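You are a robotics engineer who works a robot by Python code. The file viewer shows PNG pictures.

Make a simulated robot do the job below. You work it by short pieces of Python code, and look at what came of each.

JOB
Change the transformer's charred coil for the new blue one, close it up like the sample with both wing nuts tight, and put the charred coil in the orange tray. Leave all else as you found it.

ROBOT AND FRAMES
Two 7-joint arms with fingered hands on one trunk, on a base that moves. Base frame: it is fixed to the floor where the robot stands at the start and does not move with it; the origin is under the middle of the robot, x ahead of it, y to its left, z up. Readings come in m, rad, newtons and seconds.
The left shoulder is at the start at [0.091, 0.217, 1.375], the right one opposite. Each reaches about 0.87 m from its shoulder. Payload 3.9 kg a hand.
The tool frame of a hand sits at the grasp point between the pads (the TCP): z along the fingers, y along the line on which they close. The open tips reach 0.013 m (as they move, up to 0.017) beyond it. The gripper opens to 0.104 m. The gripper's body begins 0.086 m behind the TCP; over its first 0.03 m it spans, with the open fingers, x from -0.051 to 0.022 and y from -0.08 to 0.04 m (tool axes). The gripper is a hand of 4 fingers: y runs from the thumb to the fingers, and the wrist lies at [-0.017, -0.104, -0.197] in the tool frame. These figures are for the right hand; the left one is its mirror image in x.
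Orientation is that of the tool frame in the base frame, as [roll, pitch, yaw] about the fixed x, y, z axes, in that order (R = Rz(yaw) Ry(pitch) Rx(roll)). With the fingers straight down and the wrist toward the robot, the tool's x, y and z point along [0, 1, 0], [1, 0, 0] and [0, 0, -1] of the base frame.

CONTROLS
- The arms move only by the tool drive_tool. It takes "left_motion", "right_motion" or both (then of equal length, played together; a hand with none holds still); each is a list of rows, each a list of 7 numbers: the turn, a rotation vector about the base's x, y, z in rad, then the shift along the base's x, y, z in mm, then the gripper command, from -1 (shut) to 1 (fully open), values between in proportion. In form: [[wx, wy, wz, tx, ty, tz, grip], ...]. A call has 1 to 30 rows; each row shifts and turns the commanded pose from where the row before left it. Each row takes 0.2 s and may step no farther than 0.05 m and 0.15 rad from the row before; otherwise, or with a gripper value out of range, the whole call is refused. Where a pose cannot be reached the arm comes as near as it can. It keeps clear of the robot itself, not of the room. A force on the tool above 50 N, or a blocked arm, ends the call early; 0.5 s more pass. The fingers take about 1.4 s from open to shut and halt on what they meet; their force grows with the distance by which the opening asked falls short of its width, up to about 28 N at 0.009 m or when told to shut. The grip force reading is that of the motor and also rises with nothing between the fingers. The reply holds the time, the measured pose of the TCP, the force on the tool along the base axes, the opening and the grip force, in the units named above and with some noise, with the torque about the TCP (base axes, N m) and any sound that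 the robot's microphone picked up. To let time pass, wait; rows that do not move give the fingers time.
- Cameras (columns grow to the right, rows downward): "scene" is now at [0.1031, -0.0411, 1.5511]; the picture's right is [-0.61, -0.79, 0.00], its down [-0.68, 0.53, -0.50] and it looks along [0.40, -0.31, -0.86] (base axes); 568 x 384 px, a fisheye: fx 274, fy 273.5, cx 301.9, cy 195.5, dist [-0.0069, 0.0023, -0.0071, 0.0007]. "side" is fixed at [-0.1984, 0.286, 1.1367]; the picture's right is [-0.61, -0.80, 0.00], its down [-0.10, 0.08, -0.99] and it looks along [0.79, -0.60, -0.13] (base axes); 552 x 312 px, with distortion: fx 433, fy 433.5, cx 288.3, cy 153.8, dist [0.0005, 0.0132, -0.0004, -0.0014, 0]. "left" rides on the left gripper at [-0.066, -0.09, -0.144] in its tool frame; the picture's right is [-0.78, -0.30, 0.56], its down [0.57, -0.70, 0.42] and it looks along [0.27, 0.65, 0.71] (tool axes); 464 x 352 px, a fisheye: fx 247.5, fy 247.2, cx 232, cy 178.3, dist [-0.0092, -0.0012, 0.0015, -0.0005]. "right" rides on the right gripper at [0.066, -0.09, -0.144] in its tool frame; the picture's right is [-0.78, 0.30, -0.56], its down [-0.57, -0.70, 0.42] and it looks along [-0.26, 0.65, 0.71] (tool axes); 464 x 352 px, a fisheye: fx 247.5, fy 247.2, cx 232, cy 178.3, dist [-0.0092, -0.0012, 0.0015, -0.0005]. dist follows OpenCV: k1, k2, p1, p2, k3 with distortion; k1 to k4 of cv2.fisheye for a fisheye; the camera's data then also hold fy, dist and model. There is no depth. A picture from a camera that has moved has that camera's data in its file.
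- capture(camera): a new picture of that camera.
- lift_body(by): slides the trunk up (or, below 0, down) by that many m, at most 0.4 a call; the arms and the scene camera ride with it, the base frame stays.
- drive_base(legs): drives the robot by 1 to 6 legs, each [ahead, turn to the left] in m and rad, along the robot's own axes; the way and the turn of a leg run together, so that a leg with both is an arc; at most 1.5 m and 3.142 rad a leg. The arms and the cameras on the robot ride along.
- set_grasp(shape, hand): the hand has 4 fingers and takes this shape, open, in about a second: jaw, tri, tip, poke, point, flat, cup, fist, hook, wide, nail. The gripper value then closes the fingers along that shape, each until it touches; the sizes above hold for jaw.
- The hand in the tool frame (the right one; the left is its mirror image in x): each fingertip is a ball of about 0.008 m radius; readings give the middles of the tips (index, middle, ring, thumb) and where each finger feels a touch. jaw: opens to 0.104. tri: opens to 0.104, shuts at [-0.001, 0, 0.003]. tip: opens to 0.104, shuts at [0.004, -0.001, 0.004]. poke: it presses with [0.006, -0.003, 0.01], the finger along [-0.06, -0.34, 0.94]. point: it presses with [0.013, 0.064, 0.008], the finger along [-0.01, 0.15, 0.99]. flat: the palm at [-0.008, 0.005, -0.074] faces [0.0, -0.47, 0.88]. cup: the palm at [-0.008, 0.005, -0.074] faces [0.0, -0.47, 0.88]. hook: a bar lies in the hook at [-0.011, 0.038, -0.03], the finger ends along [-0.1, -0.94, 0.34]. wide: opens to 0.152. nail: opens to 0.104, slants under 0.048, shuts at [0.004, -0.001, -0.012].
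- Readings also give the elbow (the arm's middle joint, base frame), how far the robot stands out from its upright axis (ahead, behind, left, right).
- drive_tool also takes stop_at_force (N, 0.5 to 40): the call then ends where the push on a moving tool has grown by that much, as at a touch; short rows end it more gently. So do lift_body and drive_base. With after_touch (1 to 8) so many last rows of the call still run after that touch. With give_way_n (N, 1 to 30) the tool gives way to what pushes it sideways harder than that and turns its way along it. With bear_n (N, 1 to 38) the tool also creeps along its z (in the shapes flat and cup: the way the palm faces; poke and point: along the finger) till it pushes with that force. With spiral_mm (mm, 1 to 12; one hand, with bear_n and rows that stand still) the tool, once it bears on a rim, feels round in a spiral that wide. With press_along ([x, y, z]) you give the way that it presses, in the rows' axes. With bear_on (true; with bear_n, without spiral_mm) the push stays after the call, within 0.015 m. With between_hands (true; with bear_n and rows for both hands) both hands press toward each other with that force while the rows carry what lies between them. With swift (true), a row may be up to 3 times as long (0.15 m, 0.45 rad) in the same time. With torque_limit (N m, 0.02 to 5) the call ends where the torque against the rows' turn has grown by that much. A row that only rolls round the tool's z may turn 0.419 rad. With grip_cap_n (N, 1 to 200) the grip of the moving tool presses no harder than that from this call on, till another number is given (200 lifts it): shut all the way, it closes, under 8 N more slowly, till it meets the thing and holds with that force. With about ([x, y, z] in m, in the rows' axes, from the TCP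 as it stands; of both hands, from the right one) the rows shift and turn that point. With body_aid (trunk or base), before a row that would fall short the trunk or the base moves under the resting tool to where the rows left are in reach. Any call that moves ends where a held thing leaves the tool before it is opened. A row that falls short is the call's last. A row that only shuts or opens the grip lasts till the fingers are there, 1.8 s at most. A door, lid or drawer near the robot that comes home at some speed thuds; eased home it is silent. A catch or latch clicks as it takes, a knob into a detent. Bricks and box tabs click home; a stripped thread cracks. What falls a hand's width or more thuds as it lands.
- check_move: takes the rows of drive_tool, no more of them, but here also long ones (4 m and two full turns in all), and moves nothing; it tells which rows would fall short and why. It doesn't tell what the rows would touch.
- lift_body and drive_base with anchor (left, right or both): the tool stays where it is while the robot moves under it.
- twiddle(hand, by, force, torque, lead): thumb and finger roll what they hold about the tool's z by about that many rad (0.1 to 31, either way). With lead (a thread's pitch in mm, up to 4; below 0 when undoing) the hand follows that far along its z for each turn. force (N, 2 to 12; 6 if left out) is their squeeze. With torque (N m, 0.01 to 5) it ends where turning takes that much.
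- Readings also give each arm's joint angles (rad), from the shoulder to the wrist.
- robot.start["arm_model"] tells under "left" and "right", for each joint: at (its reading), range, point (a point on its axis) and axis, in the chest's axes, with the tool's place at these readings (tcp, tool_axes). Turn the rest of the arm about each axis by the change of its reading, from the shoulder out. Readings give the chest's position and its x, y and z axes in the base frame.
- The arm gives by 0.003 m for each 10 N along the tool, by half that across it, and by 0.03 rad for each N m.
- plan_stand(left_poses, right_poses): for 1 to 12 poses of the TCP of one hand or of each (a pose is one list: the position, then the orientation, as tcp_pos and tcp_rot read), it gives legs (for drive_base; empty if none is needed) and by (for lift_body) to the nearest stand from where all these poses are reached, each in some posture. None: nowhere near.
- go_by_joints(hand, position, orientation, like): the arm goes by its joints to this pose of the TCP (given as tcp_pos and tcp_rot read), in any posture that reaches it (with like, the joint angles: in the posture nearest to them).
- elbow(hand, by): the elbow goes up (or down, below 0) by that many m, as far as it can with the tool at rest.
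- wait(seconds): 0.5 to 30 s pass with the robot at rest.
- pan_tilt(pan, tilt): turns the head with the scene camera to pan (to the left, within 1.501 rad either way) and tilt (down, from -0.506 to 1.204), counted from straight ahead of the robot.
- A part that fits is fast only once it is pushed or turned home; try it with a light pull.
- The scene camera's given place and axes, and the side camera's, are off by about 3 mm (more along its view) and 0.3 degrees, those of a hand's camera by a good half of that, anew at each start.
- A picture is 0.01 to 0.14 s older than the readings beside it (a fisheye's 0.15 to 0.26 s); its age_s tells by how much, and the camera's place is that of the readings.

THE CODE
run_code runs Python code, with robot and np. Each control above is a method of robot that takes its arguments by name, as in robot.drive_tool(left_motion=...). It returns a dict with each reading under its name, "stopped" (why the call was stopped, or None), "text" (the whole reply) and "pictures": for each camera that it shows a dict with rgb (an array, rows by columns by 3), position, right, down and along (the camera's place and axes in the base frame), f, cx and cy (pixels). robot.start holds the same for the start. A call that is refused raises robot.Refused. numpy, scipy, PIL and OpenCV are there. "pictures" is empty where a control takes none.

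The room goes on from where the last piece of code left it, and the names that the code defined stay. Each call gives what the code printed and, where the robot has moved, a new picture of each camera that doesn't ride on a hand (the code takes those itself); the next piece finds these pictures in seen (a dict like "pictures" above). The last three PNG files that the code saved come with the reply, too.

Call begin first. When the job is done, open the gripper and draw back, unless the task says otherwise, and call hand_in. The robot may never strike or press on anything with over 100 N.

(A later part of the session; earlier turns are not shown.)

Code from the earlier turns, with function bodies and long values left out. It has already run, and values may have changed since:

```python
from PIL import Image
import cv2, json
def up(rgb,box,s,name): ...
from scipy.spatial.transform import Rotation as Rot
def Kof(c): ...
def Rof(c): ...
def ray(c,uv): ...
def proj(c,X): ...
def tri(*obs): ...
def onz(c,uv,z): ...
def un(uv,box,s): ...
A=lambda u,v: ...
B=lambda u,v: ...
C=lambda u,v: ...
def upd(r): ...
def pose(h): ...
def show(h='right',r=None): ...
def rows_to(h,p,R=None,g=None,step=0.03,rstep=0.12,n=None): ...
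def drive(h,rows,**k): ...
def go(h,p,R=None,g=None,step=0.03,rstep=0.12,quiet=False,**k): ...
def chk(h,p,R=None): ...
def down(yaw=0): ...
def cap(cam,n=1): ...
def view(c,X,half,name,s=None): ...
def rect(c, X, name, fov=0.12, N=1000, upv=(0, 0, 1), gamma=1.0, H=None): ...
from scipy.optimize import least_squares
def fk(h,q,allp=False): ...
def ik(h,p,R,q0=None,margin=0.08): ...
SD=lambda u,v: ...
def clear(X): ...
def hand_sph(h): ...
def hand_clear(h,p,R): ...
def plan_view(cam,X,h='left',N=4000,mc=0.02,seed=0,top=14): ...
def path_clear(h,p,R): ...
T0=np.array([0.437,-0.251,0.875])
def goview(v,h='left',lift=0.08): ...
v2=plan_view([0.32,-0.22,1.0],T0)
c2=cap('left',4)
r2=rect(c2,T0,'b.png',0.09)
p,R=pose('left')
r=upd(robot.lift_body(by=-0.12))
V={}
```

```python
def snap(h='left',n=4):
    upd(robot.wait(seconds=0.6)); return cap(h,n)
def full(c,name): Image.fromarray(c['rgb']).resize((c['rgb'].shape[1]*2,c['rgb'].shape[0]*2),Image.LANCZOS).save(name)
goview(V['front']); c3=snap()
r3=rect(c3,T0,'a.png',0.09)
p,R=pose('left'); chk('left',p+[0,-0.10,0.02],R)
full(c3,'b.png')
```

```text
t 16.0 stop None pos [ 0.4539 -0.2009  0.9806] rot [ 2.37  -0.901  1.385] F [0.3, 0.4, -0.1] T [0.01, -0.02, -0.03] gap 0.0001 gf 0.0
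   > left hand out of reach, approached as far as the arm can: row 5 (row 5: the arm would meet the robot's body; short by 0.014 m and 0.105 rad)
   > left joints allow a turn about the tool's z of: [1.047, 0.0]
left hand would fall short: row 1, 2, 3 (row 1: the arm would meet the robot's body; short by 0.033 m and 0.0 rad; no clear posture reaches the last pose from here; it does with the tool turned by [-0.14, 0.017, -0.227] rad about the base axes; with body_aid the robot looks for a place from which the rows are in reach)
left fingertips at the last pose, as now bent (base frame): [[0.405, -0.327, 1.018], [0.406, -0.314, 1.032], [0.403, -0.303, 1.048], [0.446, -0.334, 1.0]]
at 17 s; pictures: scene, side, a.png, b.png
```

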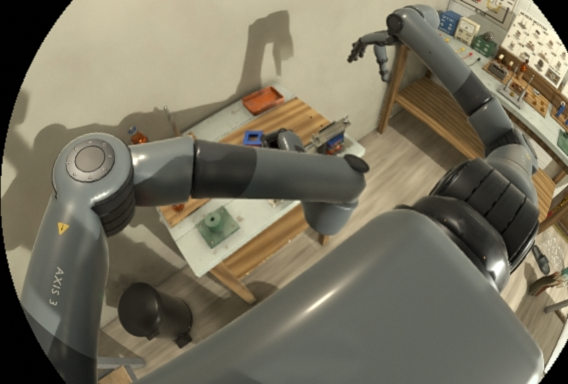

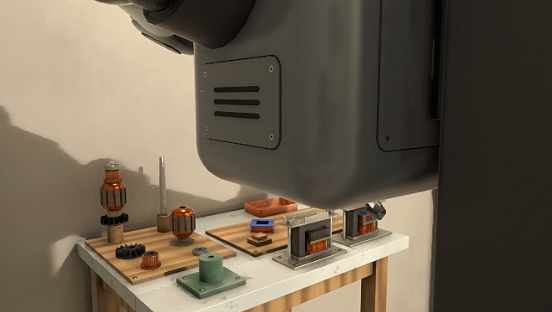

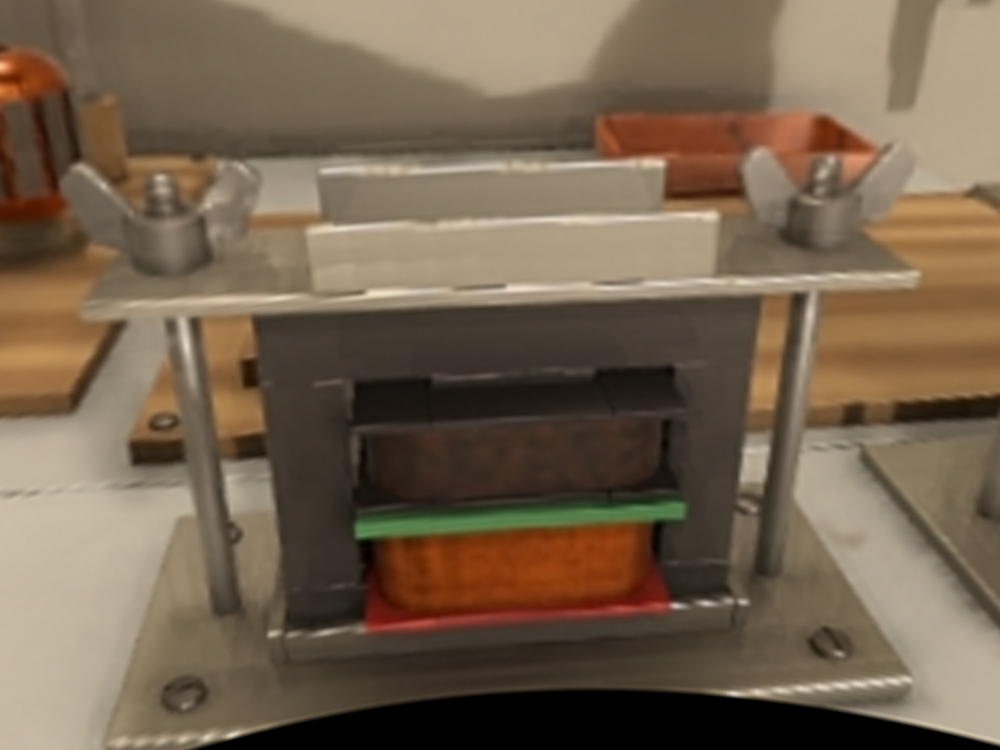

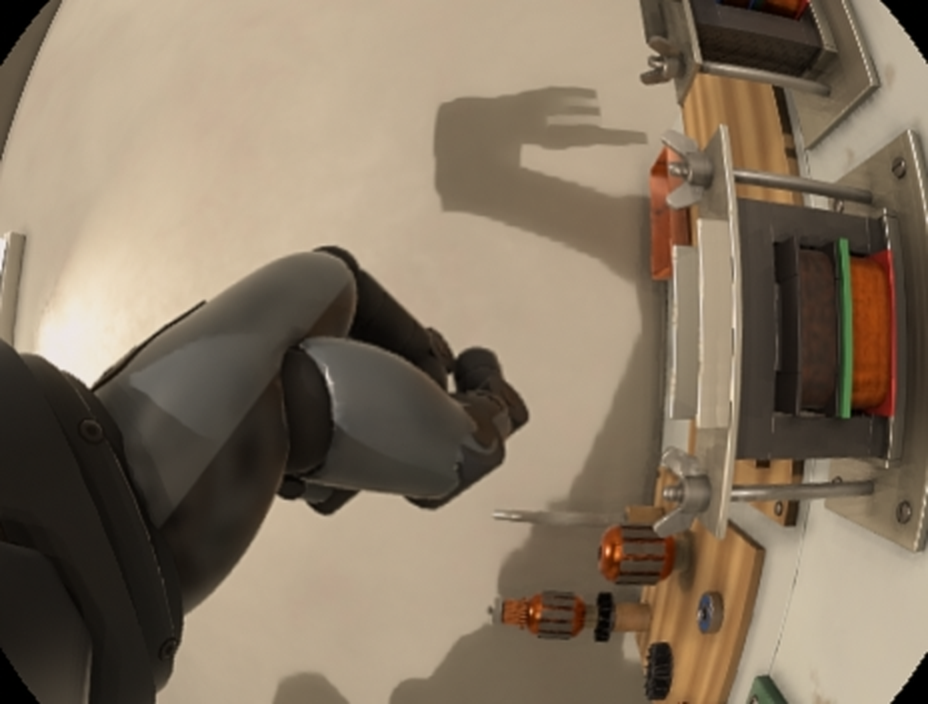

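```python
p,R=pose('left')
Rv=Rot.from_euler('xyz',[-2.62,-0.237,1.9])
go('left',p+[0.02,0.03,0.03],Rot.from_euler('xyz',[2.89,-0.75,1.3]))
V['top']=plan_view([0.43,-0.23,1.08],T0,N=2500)
print(path_clear('left',*V['top'][:2])); chk('left',*V['top'][:2])
V['end']=plan_view([0.44,-0.10,1.02],T0,N=2500)
```

```text
t 18.3 stop None pos [ 0.473  -0.1726  1.0113] rot [ 2.894 -0.757  1.291] F [-0.4, -0.6, 0.4] T [0.03, -0.01, -0.04] gap 0.0001 gf 0.1
   > left joints allow a turn about the tool's z of: [0.873, -0.349]
view [ 0.5265 -0.1568  0.9439] [-2.7102 -0.3458  0.8275] [ 1.4451  0.0407 -1.2175  0.9314 -2.1798  1.4634 -2.7501] [394. 120.] clear 0.02398040410850248
0.02398040410850248
every row is in reach
left fingertips at the last pose, as now bent (base frame): [[0.524, -0.188, 0.991], [0.534, -0.174, 0.999], [0.544, -0.162, 1.011], [0.528, -0.189, 0.947]]
view [ 0.5617 -0.193   0.9213] [-3.0644 -0.5134 -0.1135] [ 2.1716 -0.0368 -2.307   1.2769 -2.6928 -0.0506 -1.7026] [315.  59.] clear 0.022869260681268017
at 18 s; pictures: scene, side
```

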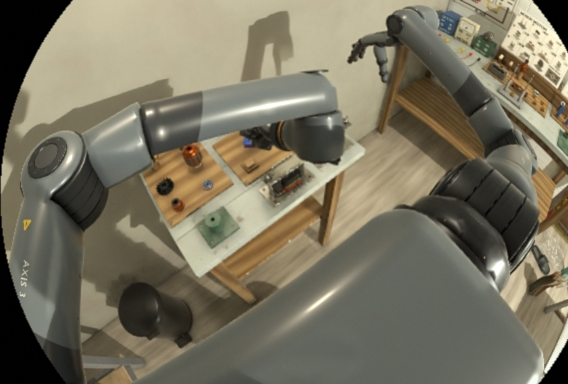

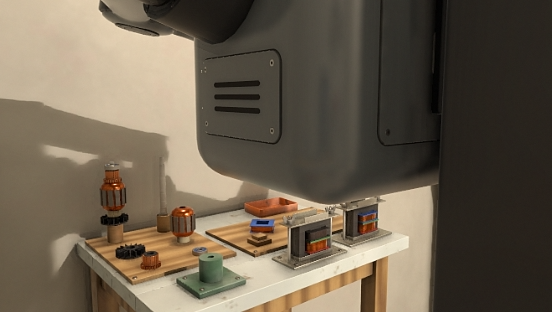

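```python
from PIL import ImageDraw
def ortho(c,ctr,z,name,half=0.08,N=1000,H=700,grid=0.01,gamma=1.0,marks=()):
    # top-down: up=+x, left=+y
    s=2*half/N; uu,vv=np.meshgrid(np.arange(N),np.arange(H))
    X=np.stack([ctr[0]-(vv-H/2)*s,ctr[1]-(uu-N/2)*s,np.full(uu.shape,z)],-1)
    m=proj(c,X.reshape(-1,3)).reshape(H,N,2).astype(np.float32)
    im=cv2.remap(c['rgb'],m[...,0],m[...,1],cv2.INTER_CUBIC); im=Image.fromarray((255*(im/255.)**gamma).astype(np.uint8)); d=ImageDraw.Draw(im)
    if grid:
        for x in np.arange(np.ceil((ctr[0]-H/2*s)/grid)*grid,ctr[0]+H/2*s,grid):
            v=H/2-(x-ctr[0])/s; d.line([(0,v),(12,v)],fill='cyan'); d.text((14,v-5),'%.0f'%(x*1000),fill='cyan')
            for y in np.arange(np.ceil((ctr[1]-half)/grid)*grid,ctr[1]+half,grid):
                u=N/2-(y-ctr[1])/s; d.ellipse([u-1,v-1,u+1,v+1],fill='cyan')
        for y in np.arange(np.ceil((ctr[1]-half)/grid)*grid,ctr[1]+half,grid):
            u=N/2-(y-ctr[1])/s; d.line([(u,0),(u,12)],fill='cyan'); d.text((u-10,14),'%.0f'%(y*1000),fill='cyan')
    for q in marks:
        u=N/2-(q[1]-ctr[1])/s; v=H/2-(q[0]-ctr[0])/s; d.line([(u-6,v),(u+6,v)],fill='magenta'); d.line([(u,v-6),(u,v+6)],fill='magenta')
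    im.save(name)
    return lambda u,v: np.array([ctr[0]-(v-H/2)*s,ctr[1]-(u-N/2)*s,z])
goview(V['top']); c4=snap(); r4=rect(c4,T0,'a.png',0.09,upv=(1,0,0))
p,R=pose('left'); go('left',p+[0,0,0.04],quiet=True)
goview(V['end']); c5=snap(); r5=rect(c5,T0,'b.png',0.08)
full(c5,'c.png')
```

```text
t 20.2 stop None pos [ 0.527  -0.1561  0.9447] rot [-2.708 -0.346  0.834] F [0.1, -0.3, 0.5] T [0.0, 0.01, 0.0] gap 0.0001 gf 0.0
   > left joints allow a turn about the tool's z of: [0.175, -0.698]
t 23.5 stop None pos [ 0.5457 -0.178   0.9477] rot [-2.946 -0.412  0.291] F [0.4, 0.1, 0.3] T [0.02, 0.01, 0.0] gap 0.0001 gf 0.1
   > left hand out of reach, approached as far as the arm can: row 7 (row 7: joint 7 at its end (1 is at the shoulder); short by 0.008 m and 0.105 rad)
   > left joints allow a turn about the tool's z of: [0.0, -0.698]
at 24 s; pictures: scene, side, a.png, b.png, c.png
```

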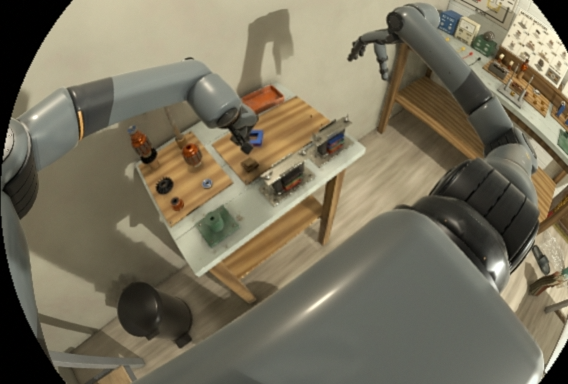

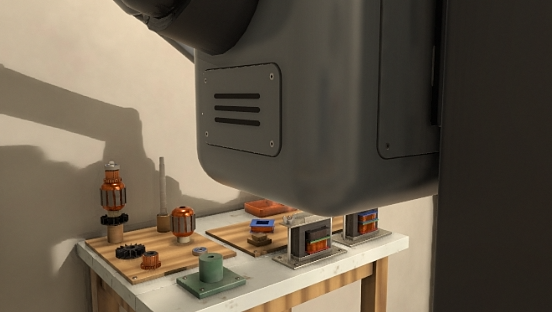

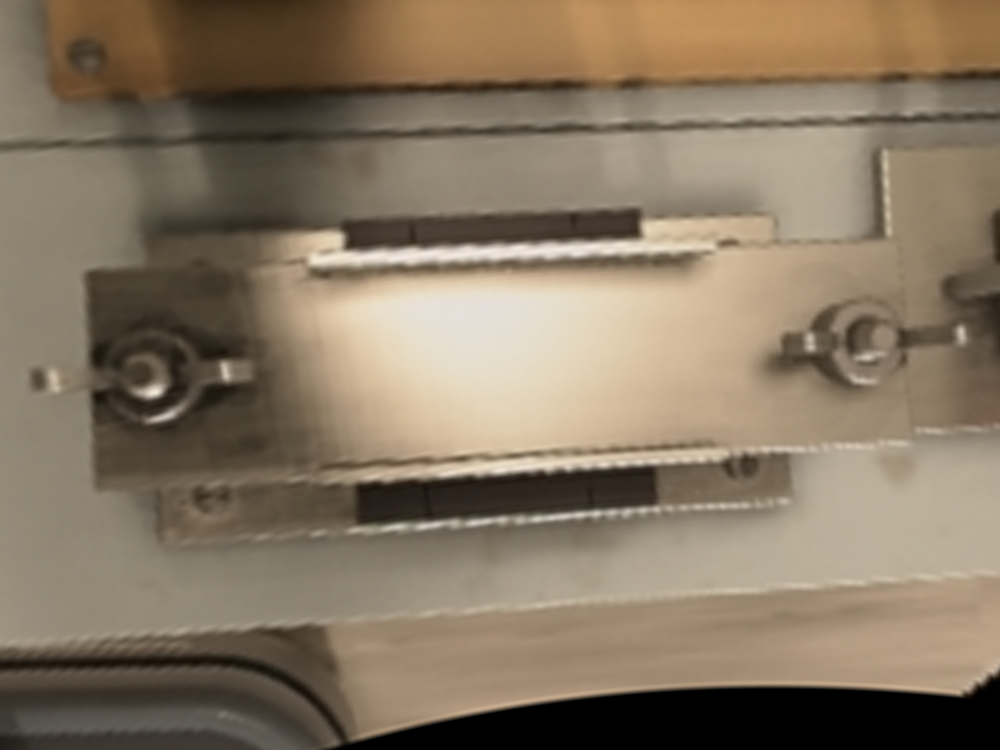

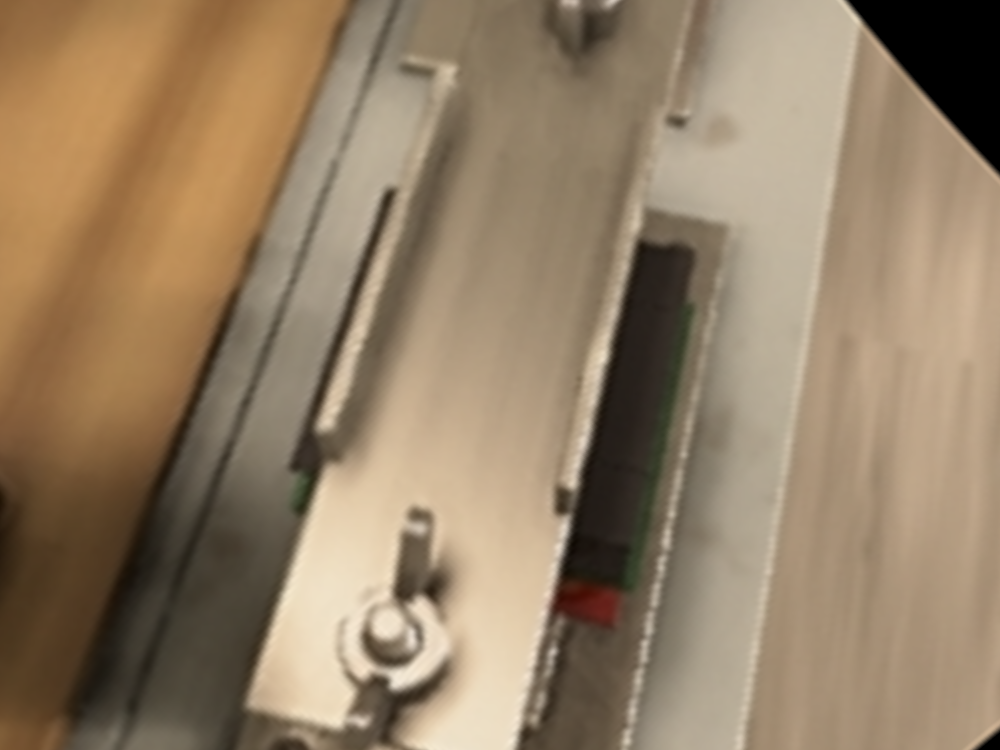

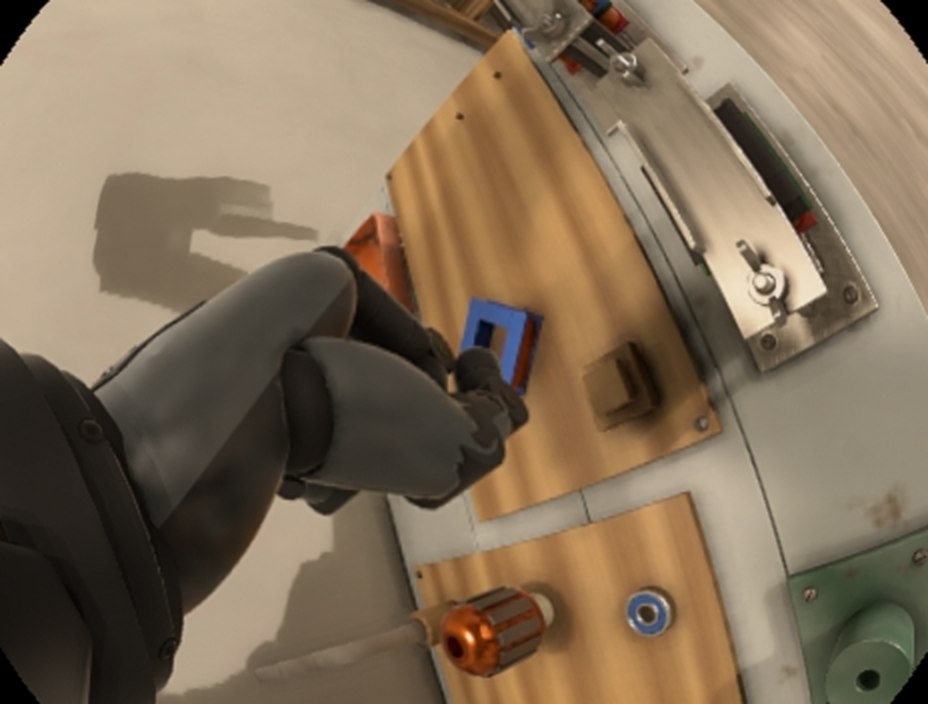

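```python
OB={'studL':[(r2,(125,268)),(r3,(161,178)),(r4,(143,374)),(r5,(388,626))],
'studR':[(r2,(815,142)),(r3,(826,160)),(r4,(875,338))],
'plFL':[(r2,(76,436)),(r3,(83,309)),(r4,(97,490))],
'plFR':[(r2,(903,258)),(r3,(918,274)),(r4,(912,441))],
'plBL':[(r4,(87,271)),(r5,(247,707))],
'ffL':[(r2,(317,327)),(r3,(307,229)),(r4,(320,481))],
'ffR':[(r2,(727,243)),(r3,(718,214)),(r4,(728,455))],
'bfL':[(r2,(281,197)),(r3,(318,171)),(r4,(309,261)),(r5,(324,428))],
'bfR':[(r2,(643,131)),(r3,(665,161)),(r4,(716,246))],
'coFL':[(r2,(384,499)),(r3,(353,424)),(r4,(358,523))],
'coFR':[(r2,(697,425)),(r3,(688,410)),(r4,(657,506))],
'coBL':[(r4,(343,222)),(r5,(291,467))],
'scL':[(r2,(233,704)),(r3,(184,693)),(r4,(210,496))],
'scR':[(r2,(797,544)),(r3,(830,643)),(r4,(741,464))],
'grL':[(r2,(392,568)),(r3,(356,522))],'grR':[(r2,(692,493)),(r3,(686,503))],
'wingLL':[(r2,(28,270)),(r3,(78,166)),(r4,(46,379))],'wingLR':[(r2,(213,241)),(r3,(240,165)),(r4,(230,371)),(r5,(418,516))],
'wingRL':[(r2,(750,143)),(r3,(760,152)),(r4,(805,345))],'wingRR':[(r2,(884,118)),(r3,(897,146)),(r4,(960,333))],
'baseFR':[(r2,(866,571)),(r3,(911,682)),(r4,(790,501))],
}
PT={}
for k,o in OB.items():
    X,e=tri(*o); PT[k]=X; print(k,X*1000,[float(x) for x in e])
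```

```text
studL [ 435.0076 -196.4498  912.389 ] [0.6, 0.5, 0.9, 1.0]
studR [ 441.5171 -305.8373  911.9072] [0.1, 0.9, 1.0]
plFL [ 418.6165 -186.291   897.0764] [0.8, 0.9, 0.3]
plFR [ 425.601  -317.9348  897.3028] [0.4, 0.6, 0.4]
plBL [ 450.8988 -185.2199  899.0253] [1.2, 1.2]
ffL [ 420.3759 -221.0158  908.3286] [0.3, 0.4, 0.2]
ffR [ 423.8248 -283.3578  908.4349] [0.3, 0.7, 0.6]
bfL [ 451.9716 -219.3725  908.9132] [0.7, 0.3, 0.8, 1.0]
bfR [ 455.982  -281.5696  908.7599] [0.4, 0.7, 0.6]
coFL [ 411.1901 -226.33    879.7861] [0.3, 0.8, 0.5]
coFR [ 413.618  -278.9551  879.5164] [0.3, 0.6, 0.3]
coBL [ 462.1116 -223.4229  881.9834] [1.0, 1.0]
scL [ 412.0356 -193.0645  825.8625] [0.4, 0.7, 0.4]
scR [ 418.3312 -311.5237  826.5934] [0.2, 0.5, 0.6]
grL [ 409.9061 -226.1298  862.6356] [0.4, 0.4]
grR [ 411.9807 -279.9474  863.0409] [0.3, 0.3]
wingLL [ 435.1768 -183.7115  914.4123] [0.2, 0.6, 0.4]
wingLR [ 435.4737 -209.1765  914.4569] [0.7, 0.5, 1.0, 1.2]
wingRL [ 440.4966 -293.7924  913.9234] [0.5, 1.0, 0.7]
wingRR [ 442.2501 -318.2142  914.0474] [0.2, 0.8, 0.8]
baseFR [ 409.6825 -323.6479  824.5823] [0.2, 0.5, 0.6]
at 24 s; pictures: none, as the robot has not moved
```

```python
p,R=pose('left'); go('left',p+[-0.02,0,0.08],Rot.from_euler('xyz',[-2.8,-0.35,0.9]))
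BL=np.array([0.618,-0.257,0.84])
for k,(cam,X) in {'b1':([0.50,-0.23,1.0],BL),'b2':([0.56,-0.24,1.06],BL),'b3':([0.47,-0.27,1.0],[0.56,-0.42,0.83]),'o1':([0.35,-0.11,0.95],T0),'o2':([0.42,-0.09,0.96],T0),'o3':([0.33,-0.14,0.93],T0)}.items():
    print(k); V[k]=plan_view(cam,X,N=2000)
print(onz(c5,(497/2,75/2),0.828),onz(c5,(460/2,117/2),0.828), tri((c5,(460/2,117/2)),A(849,259)), tri((c5,(497/2,75/2)),A(897,299)))
```

```text
t 25.7 stop None pos [ 0.5255 -0.1772  1.028 ] rot [-2.793 -0.351  0.898] F [0.1, 0.3, 0.8] T [-0.01, 0.02, -0.03] gap 0.0001 gf 0.0
   > left joints allow a turn about the tool's z of: [0.175, -0.175]
b1
view [ 0.652  -0.1912  0.9073] [ 3.0815 -0.4763  0.9291] [ 1.7546 -0.1377 -2.0655  0.6012 -1.6948  0.7001 -2.5028] [346. 158.] clear 0.022738904885544545
b2
b3
view [ 0.6214 -0.2896  0.9005] [ 2.9181 -0.2597  0.7724] [ 1.6524 -0.2237 -1.9773  0.4709 -1.6204  0.4057 -2.6448] [373. 112.] clear 0.030227012849454768
o1
view [ 0.5185 -0.175   0.9735] [ 2.583  -1.0842  0.6381] [ 2.3724 -0.2245 -2.2223  1.747  -2.7823  1.1789 -1.3729] [348.  50.] clear 0.023807904498423654
o2
view [ 0.5295 -0.2356  0.9615] [ 2.4543 -0.7051  0.157 ] [ 1.2077  0.4818 -1.3704  1.4936 -2.7823 -0.0092 -2.922 ] [384. 129.] clear 0.02045408692647263
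o3
view [ 0.4991 -0.1837  0.9818] [ 2.3311 -1.2487  1.0084] [ 2.2476 -0.2592 -2.1104  1.6508 -2.6813  1.4232 -1.7011] [345.  52.] clear 0.025798862528321906
[ 0.5435 -0.4604  0.828 ] [ 0.5928 -0.4567  0.828 ] (array([ 0.5907, -0.4517,  0.8325]), [np.float64(1.1), np.float64(1.1)]) (array([ 0.5415, -0.4539,  0.8337]), [np.float64(1.1), np.float64(1.1)])
at 26 s; pictures: scene, side
```

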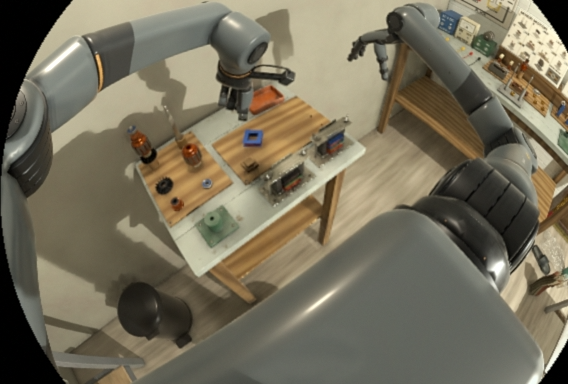

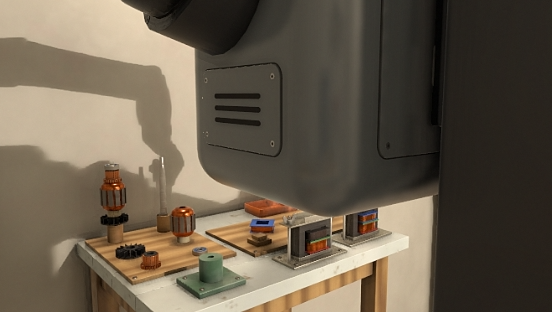

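```python
p,R,q=V['b3']; V['b3']=(p+[0,0,0.005],R,q)
print(path_clear('left',*V['b3'][:2])); goview(V['b3']); c6=snap(); full(c6,'a.png')
r6=rect(c6,[0.455,-0.413,0.88],'b.png',0.09)
r6b=rect(c6,[0.57,-0.45,0.83],'c.png',0.06)
```

```text
0.03522701284945477
t 27.7 stop None pos [ 0.6209 -0.289   0.9052] rot [ 2.917 -0.26   0.773] F [-0.1, 0.1, 0.6] T [-0.01, -0.03, 0.03] gap 0.0001 gf 0.1
   > left joints allow a turn about the tool's z of: [0.0, 0.0]
at 28 s; pictures: scene, side, a.png, b.png, c.png
```

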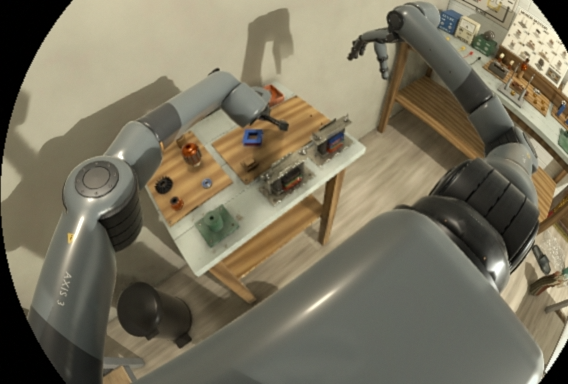

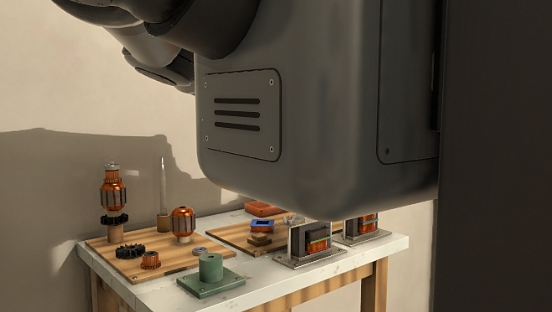

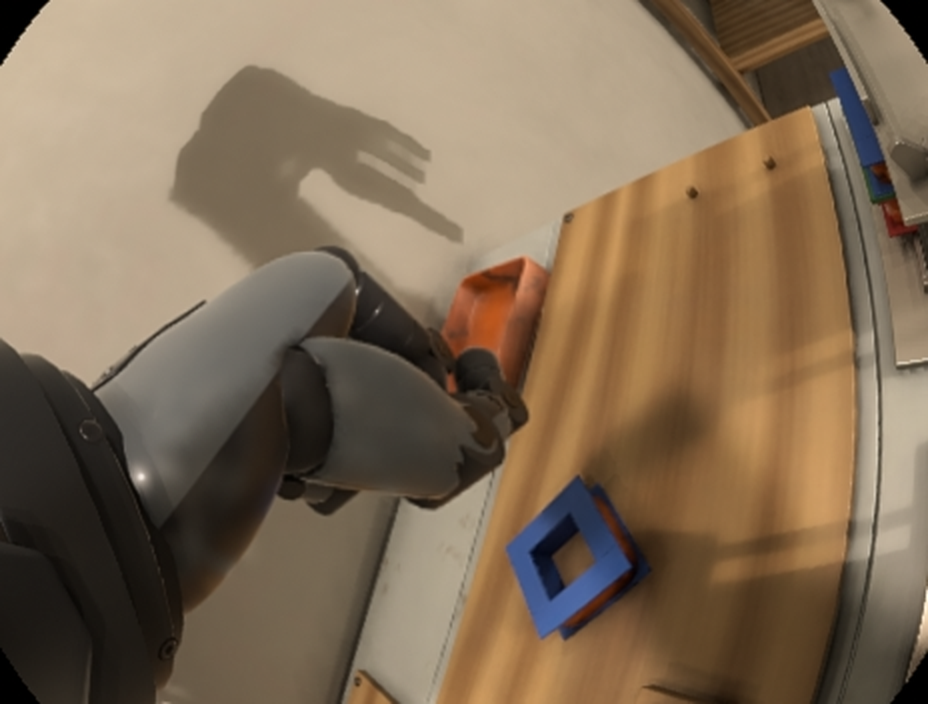

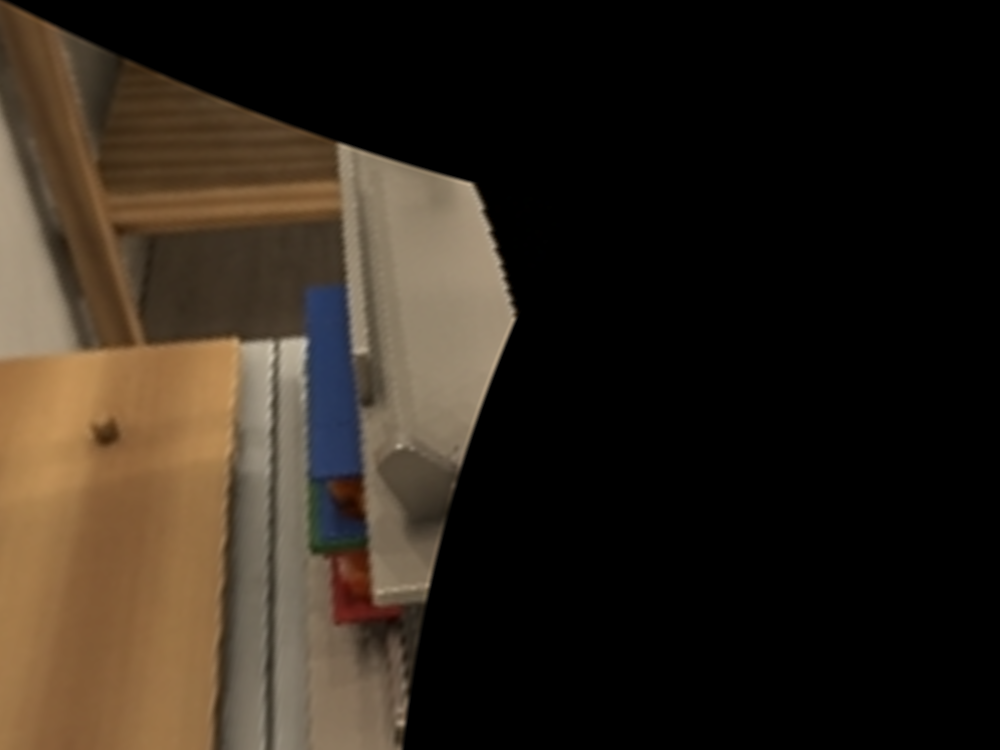

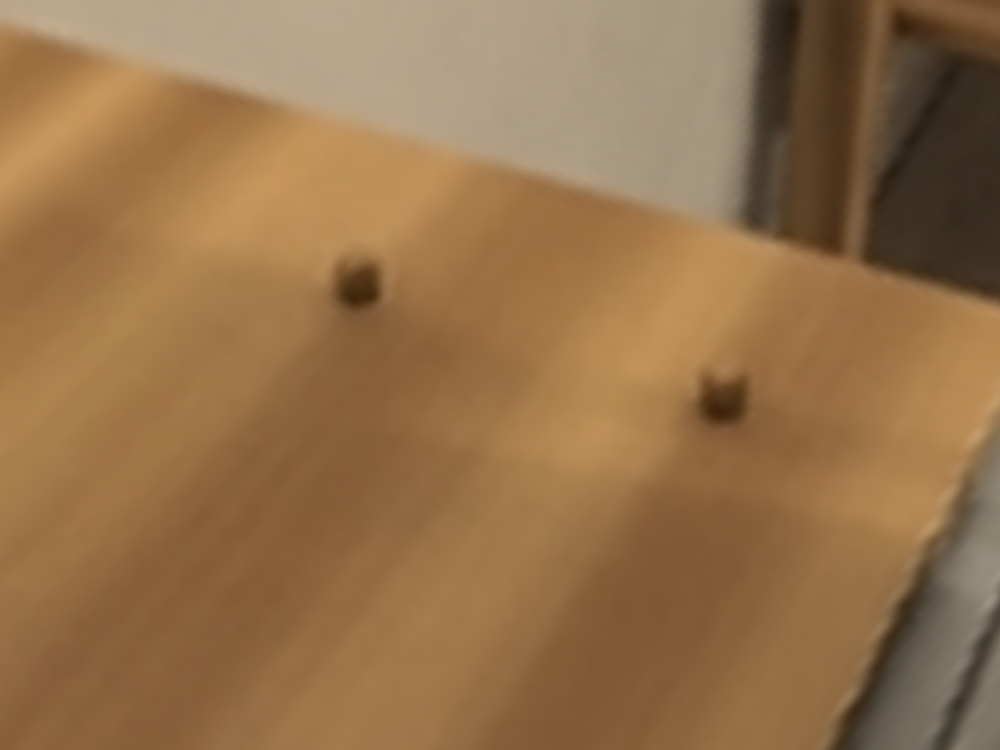

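```python
r6c=rect(c6,BL,'a.png',0.05)
p,R=pose('left'); go('left',p+[0,0.02,0.02],quiet=True)
p,R,q=V['b1']; print(path_clear('left',p+[0,0,0.005],R))
goview((p+[0,0,0.005],R,q)); c7=snap(); r7=rect(c7,BL,'b.png',0.05); full(c7,'c.png')
```

```text
0.022738904885544545
t 30.2 stop None pos [ 0.6507 -0.1883  0.9138] rot [ 3.081 -0.474  0.927] F [-0.3, 0.8, -0.6] T [-0.01, -0.02, 0.01] gap 0.0001 gf 0.1
   > left joints allow a turn about the tool's z of: [0.175, -0.349]
at 31 s; pictures: scene, side, a.png, b.png, c.png
```

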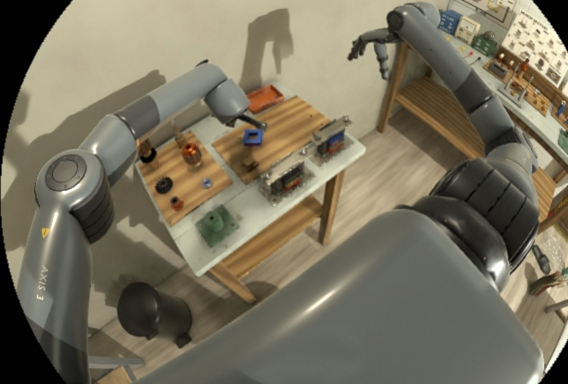

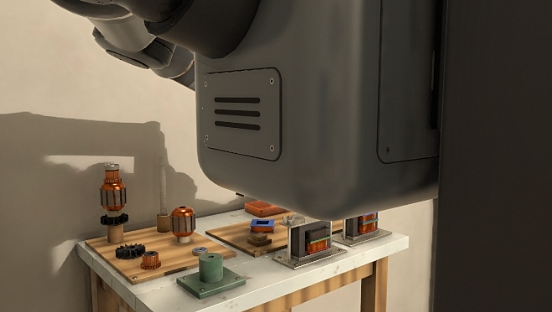

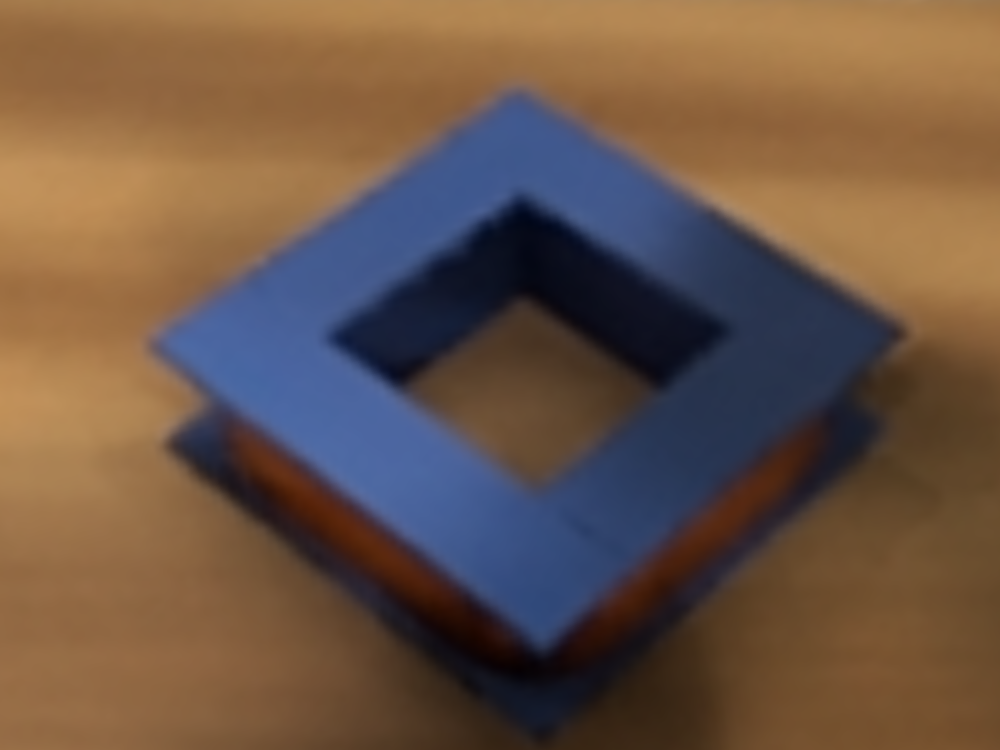

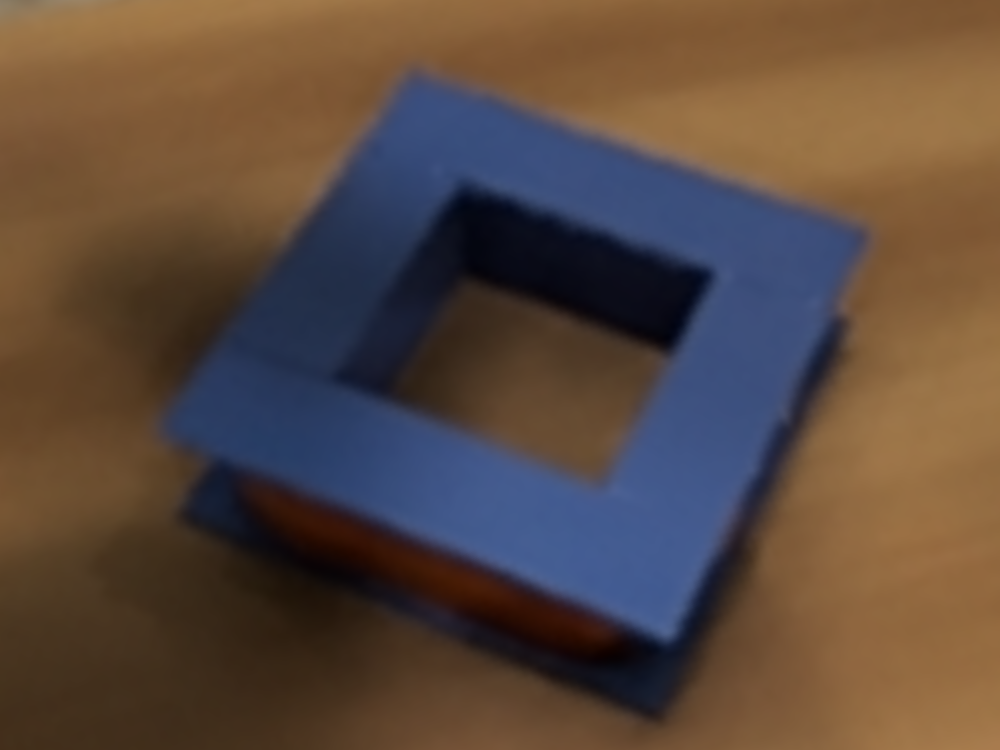

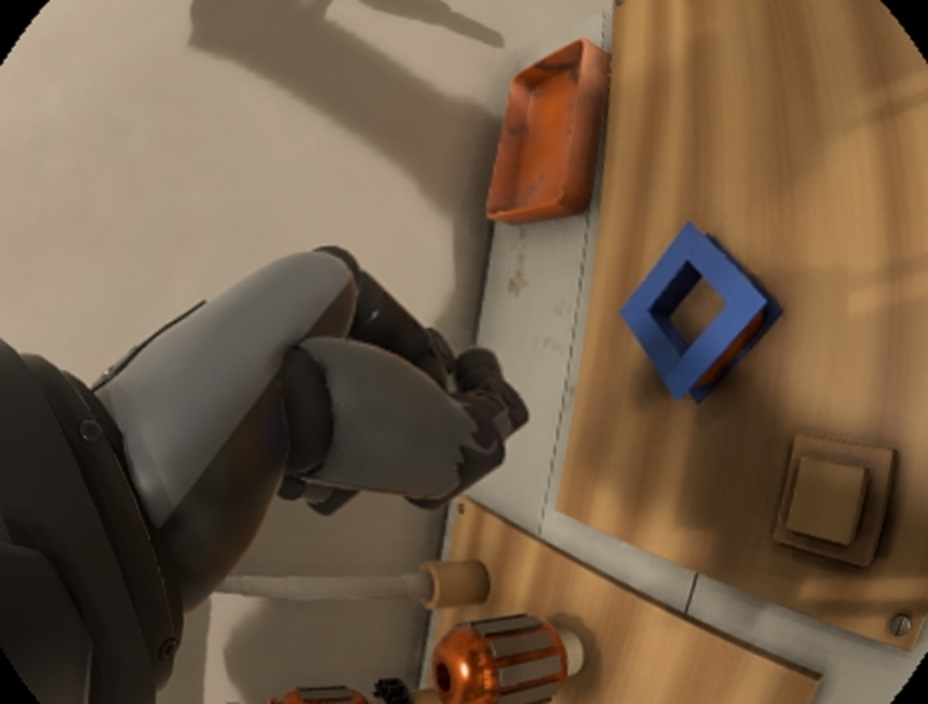

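```python
OB.update({'bN':[(r6c,(543,655)),(r7,(668,645)),(r2,(416,105))],'bL':[(r6c,(149,346)),(r7,(162,433)),(r2,(275,69))],
'bF':[(r6c,(517,86)),(r7,(413,67)),(r2,(358,2))],'bR':[(r6c,(908,333)),(r7,(871,236)),(r2,(494,32))],
'iN':[(r6c,(538,497)),(r7,(608,490))],'iL':[(r6c,(326,339)),(r7,(331,380))],'iF':[(r6c,(521,190)),(r7,(462,182))],'iR':[(r6c,(734,329)),(r7,(718,271))],
'lN':[(r6c,(545,741)),(r7,(660,718)),(r2,(422,146))],'lL':[(r6c,(166,444)),(r7,(181,515)),(r2,(284,108))],
'peg1':[(r6b,(358,266)),(c5,(460/2,116/2))],'peg2':[(r6b,(723,381)),(c5,(497/2,74/2))]})
# bundle adjust the left camera mount (all views share it; tool axes recovered from the raw camera)
RAW={id(r2):c2,id(r3):c3,id(r4):c4,id(r5):c5,id(r6c):c6,id(r6b):c6,id(r7):c7,id(c5):c5}
def corr_ray(c,uv,x):
    o,d=ray(c,uv); Rc=Rof(RAW[id(c)])
    return o+Rc@x[:3], Rc@Rot.from_rotvec(x[3:6]).apply(Rc.T@d)
def tri2(o,x):
    Am=np.zeros((3,3));b=np.zeros(3);L=[]
    for c,uv in o:
        oo,d=corr_ray(c,uv,x); M=np.eye(3)-np.outer(d,d); Am+=M;b+=M@oo;L.append((oo,M))
    X=np.linalg.solve(Am,b); return X,np.concatenate([M@(X-oo) for oo,M in L])
def res(x): return np.r_[np.concatenate([tri2(o,x)[1] for o in OB.values()])/0.0005,x[:3]/0.0012,x[3:]/0.002]
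s=least_squares(res,np.zeros(6),x_scale=1e-3); print(s.x*1000,np.sqrt(np.mean(res(np.zeros(6))**2))*.5,np.sqrt(np.mean(s.fun**2))*.5)
for k,o in OB.items():
    X,e=tri2(o,s.x); PT[k]=X; print(k,(X*1000).round(1),(tri(*o)[0]*1000).round(1),round(1000*np.abs(e).max(),1))
for a,b in [('bN','bL'),('bL','bF'),('bF','bR'),('bR','bN'),('iN','iL'),('iL','iF'),('iF','iR'),('iR','iN'),('coFL','coFR'),('coFL','coBL'),('studL','studR'),('scL','scR'),('plFL','plFR')]:
    d=PT[b]-PT[a]; print(a,b,round(1000*np.linalg.norm(d[:2]),1),round(np.degrees(np.arctan2(d[1],d[0])),1))
```

```text
[-0.4536  3.2662 -2.8005  2.716  -0.786   1.815 ] 0.4376492178840935 0.30498146549208327
studL [ 434.1 -193.3  912.1] [ 435.  -196.4  912.4] 0.6
studR [ 439.7 -304.1  911.7] [ 441.5 -305.8  911.9] 0.3
plFL [ 416.7 -183.1  896.9] [ 418.6 -186.3  897.1] 0.7
plFR [ 423.5 -316.2  897. ] [ 425.6 -317.9  897.3] 0.3
plBL [ 450.1 -182.1  899.9] [ 450.9 -185.2  899. ] 0.4
ffL [ 418.3 -218.2  908.2] [ 420.4 -221.   908.3] 0.3
ffR [ 421.8 -281.2  908.2] [ 423.8 -283.4  908.4] 0.2
bfL [ 451.2 -216.6  908.5] [ 452.  -219.4  908.9] 0.9
bfR [ 454.4 -279.6  908.5] [ 456.  -281.6  908.8] 0.3
coFL [ 409.  -223.5  879.5] [ 411.2 -226.3  879.8] 0.4
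coFR [ 411.4 -276.7  879.1] [ 413.6 -279.   879.5] 0.2
coBL [ 461.4 -220.8  882.4] [ 462.1 -223.4  882. ] 0.2
scL [ 410.  -189.9  825.3] [ 412.  -193.1  825.9] 0.4
scR [ 416.2 -309.5  825.7] [ 418.3 -311.5  826.6] 0.3
grL [ 407.7 -223.1  862.3] [ 409.9 -226.1  862.6] 0.2
grR [ 409.6 -277.3  862.7] [ 412.  -279.9  863. ] 0.0
wingLL [ 433.5 -180.5  914.4] [ 435.2 -183.7  914.4] 0.5
wingLR [ 434.5 -206.2  914.2] [ 435.5 -209.2  914.5] 1.1
wingRL [ 438.7 -291.9  913.7] [ 440.5 -293.8  913.9] 0.4
wingRR [ 440.5 -316.7  913.8] [ 442.3 -318.2  914. ] 0.2
baseFR [ 407.4 -321.7  823.7] [ 409.7 -323.6  824.6] 0.3
bN [ 578.8 -259.7  846.9] [ 580.9 -262.6  846.1] 1.0
bL [ 612.5 -219.6  846.7] [ 614.6 -222.5  845.7] 0.7
bF [ 654.1 -252.8  846.8] [ 656.4 -255.5  845.7] 1.1
bR [ 619.3 -293.4  847. ] [ 621.4 -296.2  846.3] 0.4
iN [ 594.1 -258.8  849.5] [ 597.9 -262.3  846.1] 0.2
iL [ 614.  -236.9  847.6] [ 617.7 -239.9  844.5] 0.2
iF [ 633.3 -254.4  850.6] [ 637.5 -257.7  847.4] 0.1
iR [ 616.3 -276.3  849.8] [ 620.6 -280.   846.2] 0.2
lN [ 579.5 -260.3  832. ] [ 581.6 -263.2  831.3] 0.5
lL [ 612.  -219.9  832.9] [ 614.  -222.8  831.9] 0.5
peg1 [ 598.1 -464.   823.5] [ 610.7 -484.4  807.4] 1.1
peg2 [ 548.4 -471.1  819.7] [ 557.9 -493.1  802.7] 0.7
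bN bL 52.3 50.0
bL bF 53.3 -38.5
bF bR 53.5 -130.6
bR bN 52.7 140.1
iN iL 29.6 47.9
iL iF 26.1 -42.3
iF iR 27.7 -127.8
iR iN 28.2 141.7
coFL coFR 53.2 -87.4
coFL coBL 52.4 3.0
studL studR 111.0 -87.1
scL scR 119.8 -87.1
plFL plFR 133.3 -87.1
at 31 s; pictures: none, as the robot has not moved
```

```python
def cap(cam,n=1):
    cs=[robot.capture(camera=cam)['pictures'][cam] for i in range(n)]
    c=dict(cs[-1]); c['rgb']=np.mean([q['rgb'] for q in cs],0).round().astype(np.uint8)
    for k in ('position','right','down','along'): c[k]=np.mean([q[k] for q in cs],0)
    c['sd']=np.std([np.r_[q['position'],q['along']] for q in cs],0)
    return c
c=cap('left',6); print(c['sd'], c['position']-c7['position'], c['along']-c7['along'])
p,R=pose('left'); go('left',[0.52,-0.16,1.03],Rot.from_euler('xyz',[-2.8,-0.35,1.1]))
vt=(np.array([0.3378,-0.1898,0.9417]),Rot.from_euler('xyz',[-2.7142,-0.3264,2.7976]),None)
chk('left',[0.36,-0.17,1.02],Rot.from_euler('xyz',[-2.7142,-0.3264,2.7]))
```

```text
[0. 0. 0. 0. 0. 0.] [0. 0. 0.] [ 0.  0. -0.]
t 32.4 stop None pos [ 0.5188 -0.1609  1.0288] rot [-2.804 -0.349  1.1  ] F [1.1, -0.2, -0.4] T [-0.02, 0.03, -0.02] gap 0.0001 gf 0.2
   > left joints allow a turn about the tool's z of: [0.349, -0.524]
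every row is in reach
left fingertips at the last pose, as now bent (base frame): [[0.392, -0.163, 1.068], [0.376, -0.157, 1.075], [0.361, -0.151, 1.087], [0.393, -0.16, 1.024]]
at 32 s; pictures: scene, side
```

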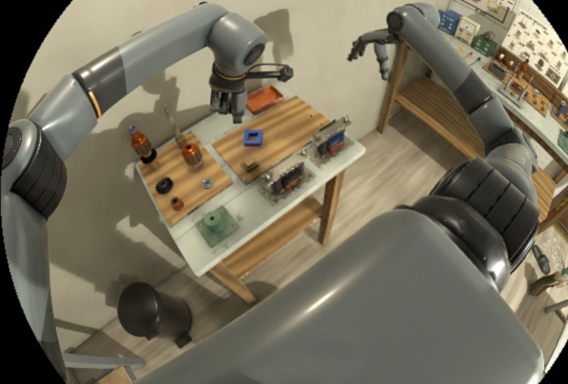

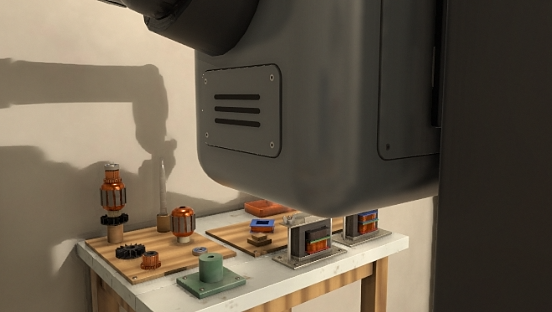

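```python
go('left',[0.36,-0.17,1.02],Rot.from_euler('xyz',[-2.7142,-0.3264,2.7]))
go('left',[0.335,-0.19,0.96],Rot.from_euler('xyz',[-2.7142,-0.3264,2.75]))
c8=snap(); r8=rect(c8,T0,'a.png',0.09,upv=(1,0,0)); full(c8,'b.png')
```

```text
t 35.7 stop None pos [ 0.3621 -0.1691  1.0207] rot [-2.711 -0.33   2.704] F [-0.7, 0.4, -0.1] T [-0.02, 0.01, 0.0] gap 0.0001 gf 0.0
   > left joints allow a turn about the tool's z of: [2.269, -4.887]
t 36.8 stop None pos [ 0.3357 -0.1911  0.9585] rot [-2.712 -0.325  2.745] F [0.0, 1.1, -1.5] T [0.01, 0.0, -0.06] gap 0.0001 gf 0.0
   > left joints allow a turn about the tool's z of: [2.094, -4.712]
at 37 s; pictures: scene, side, a.png, b.png
```

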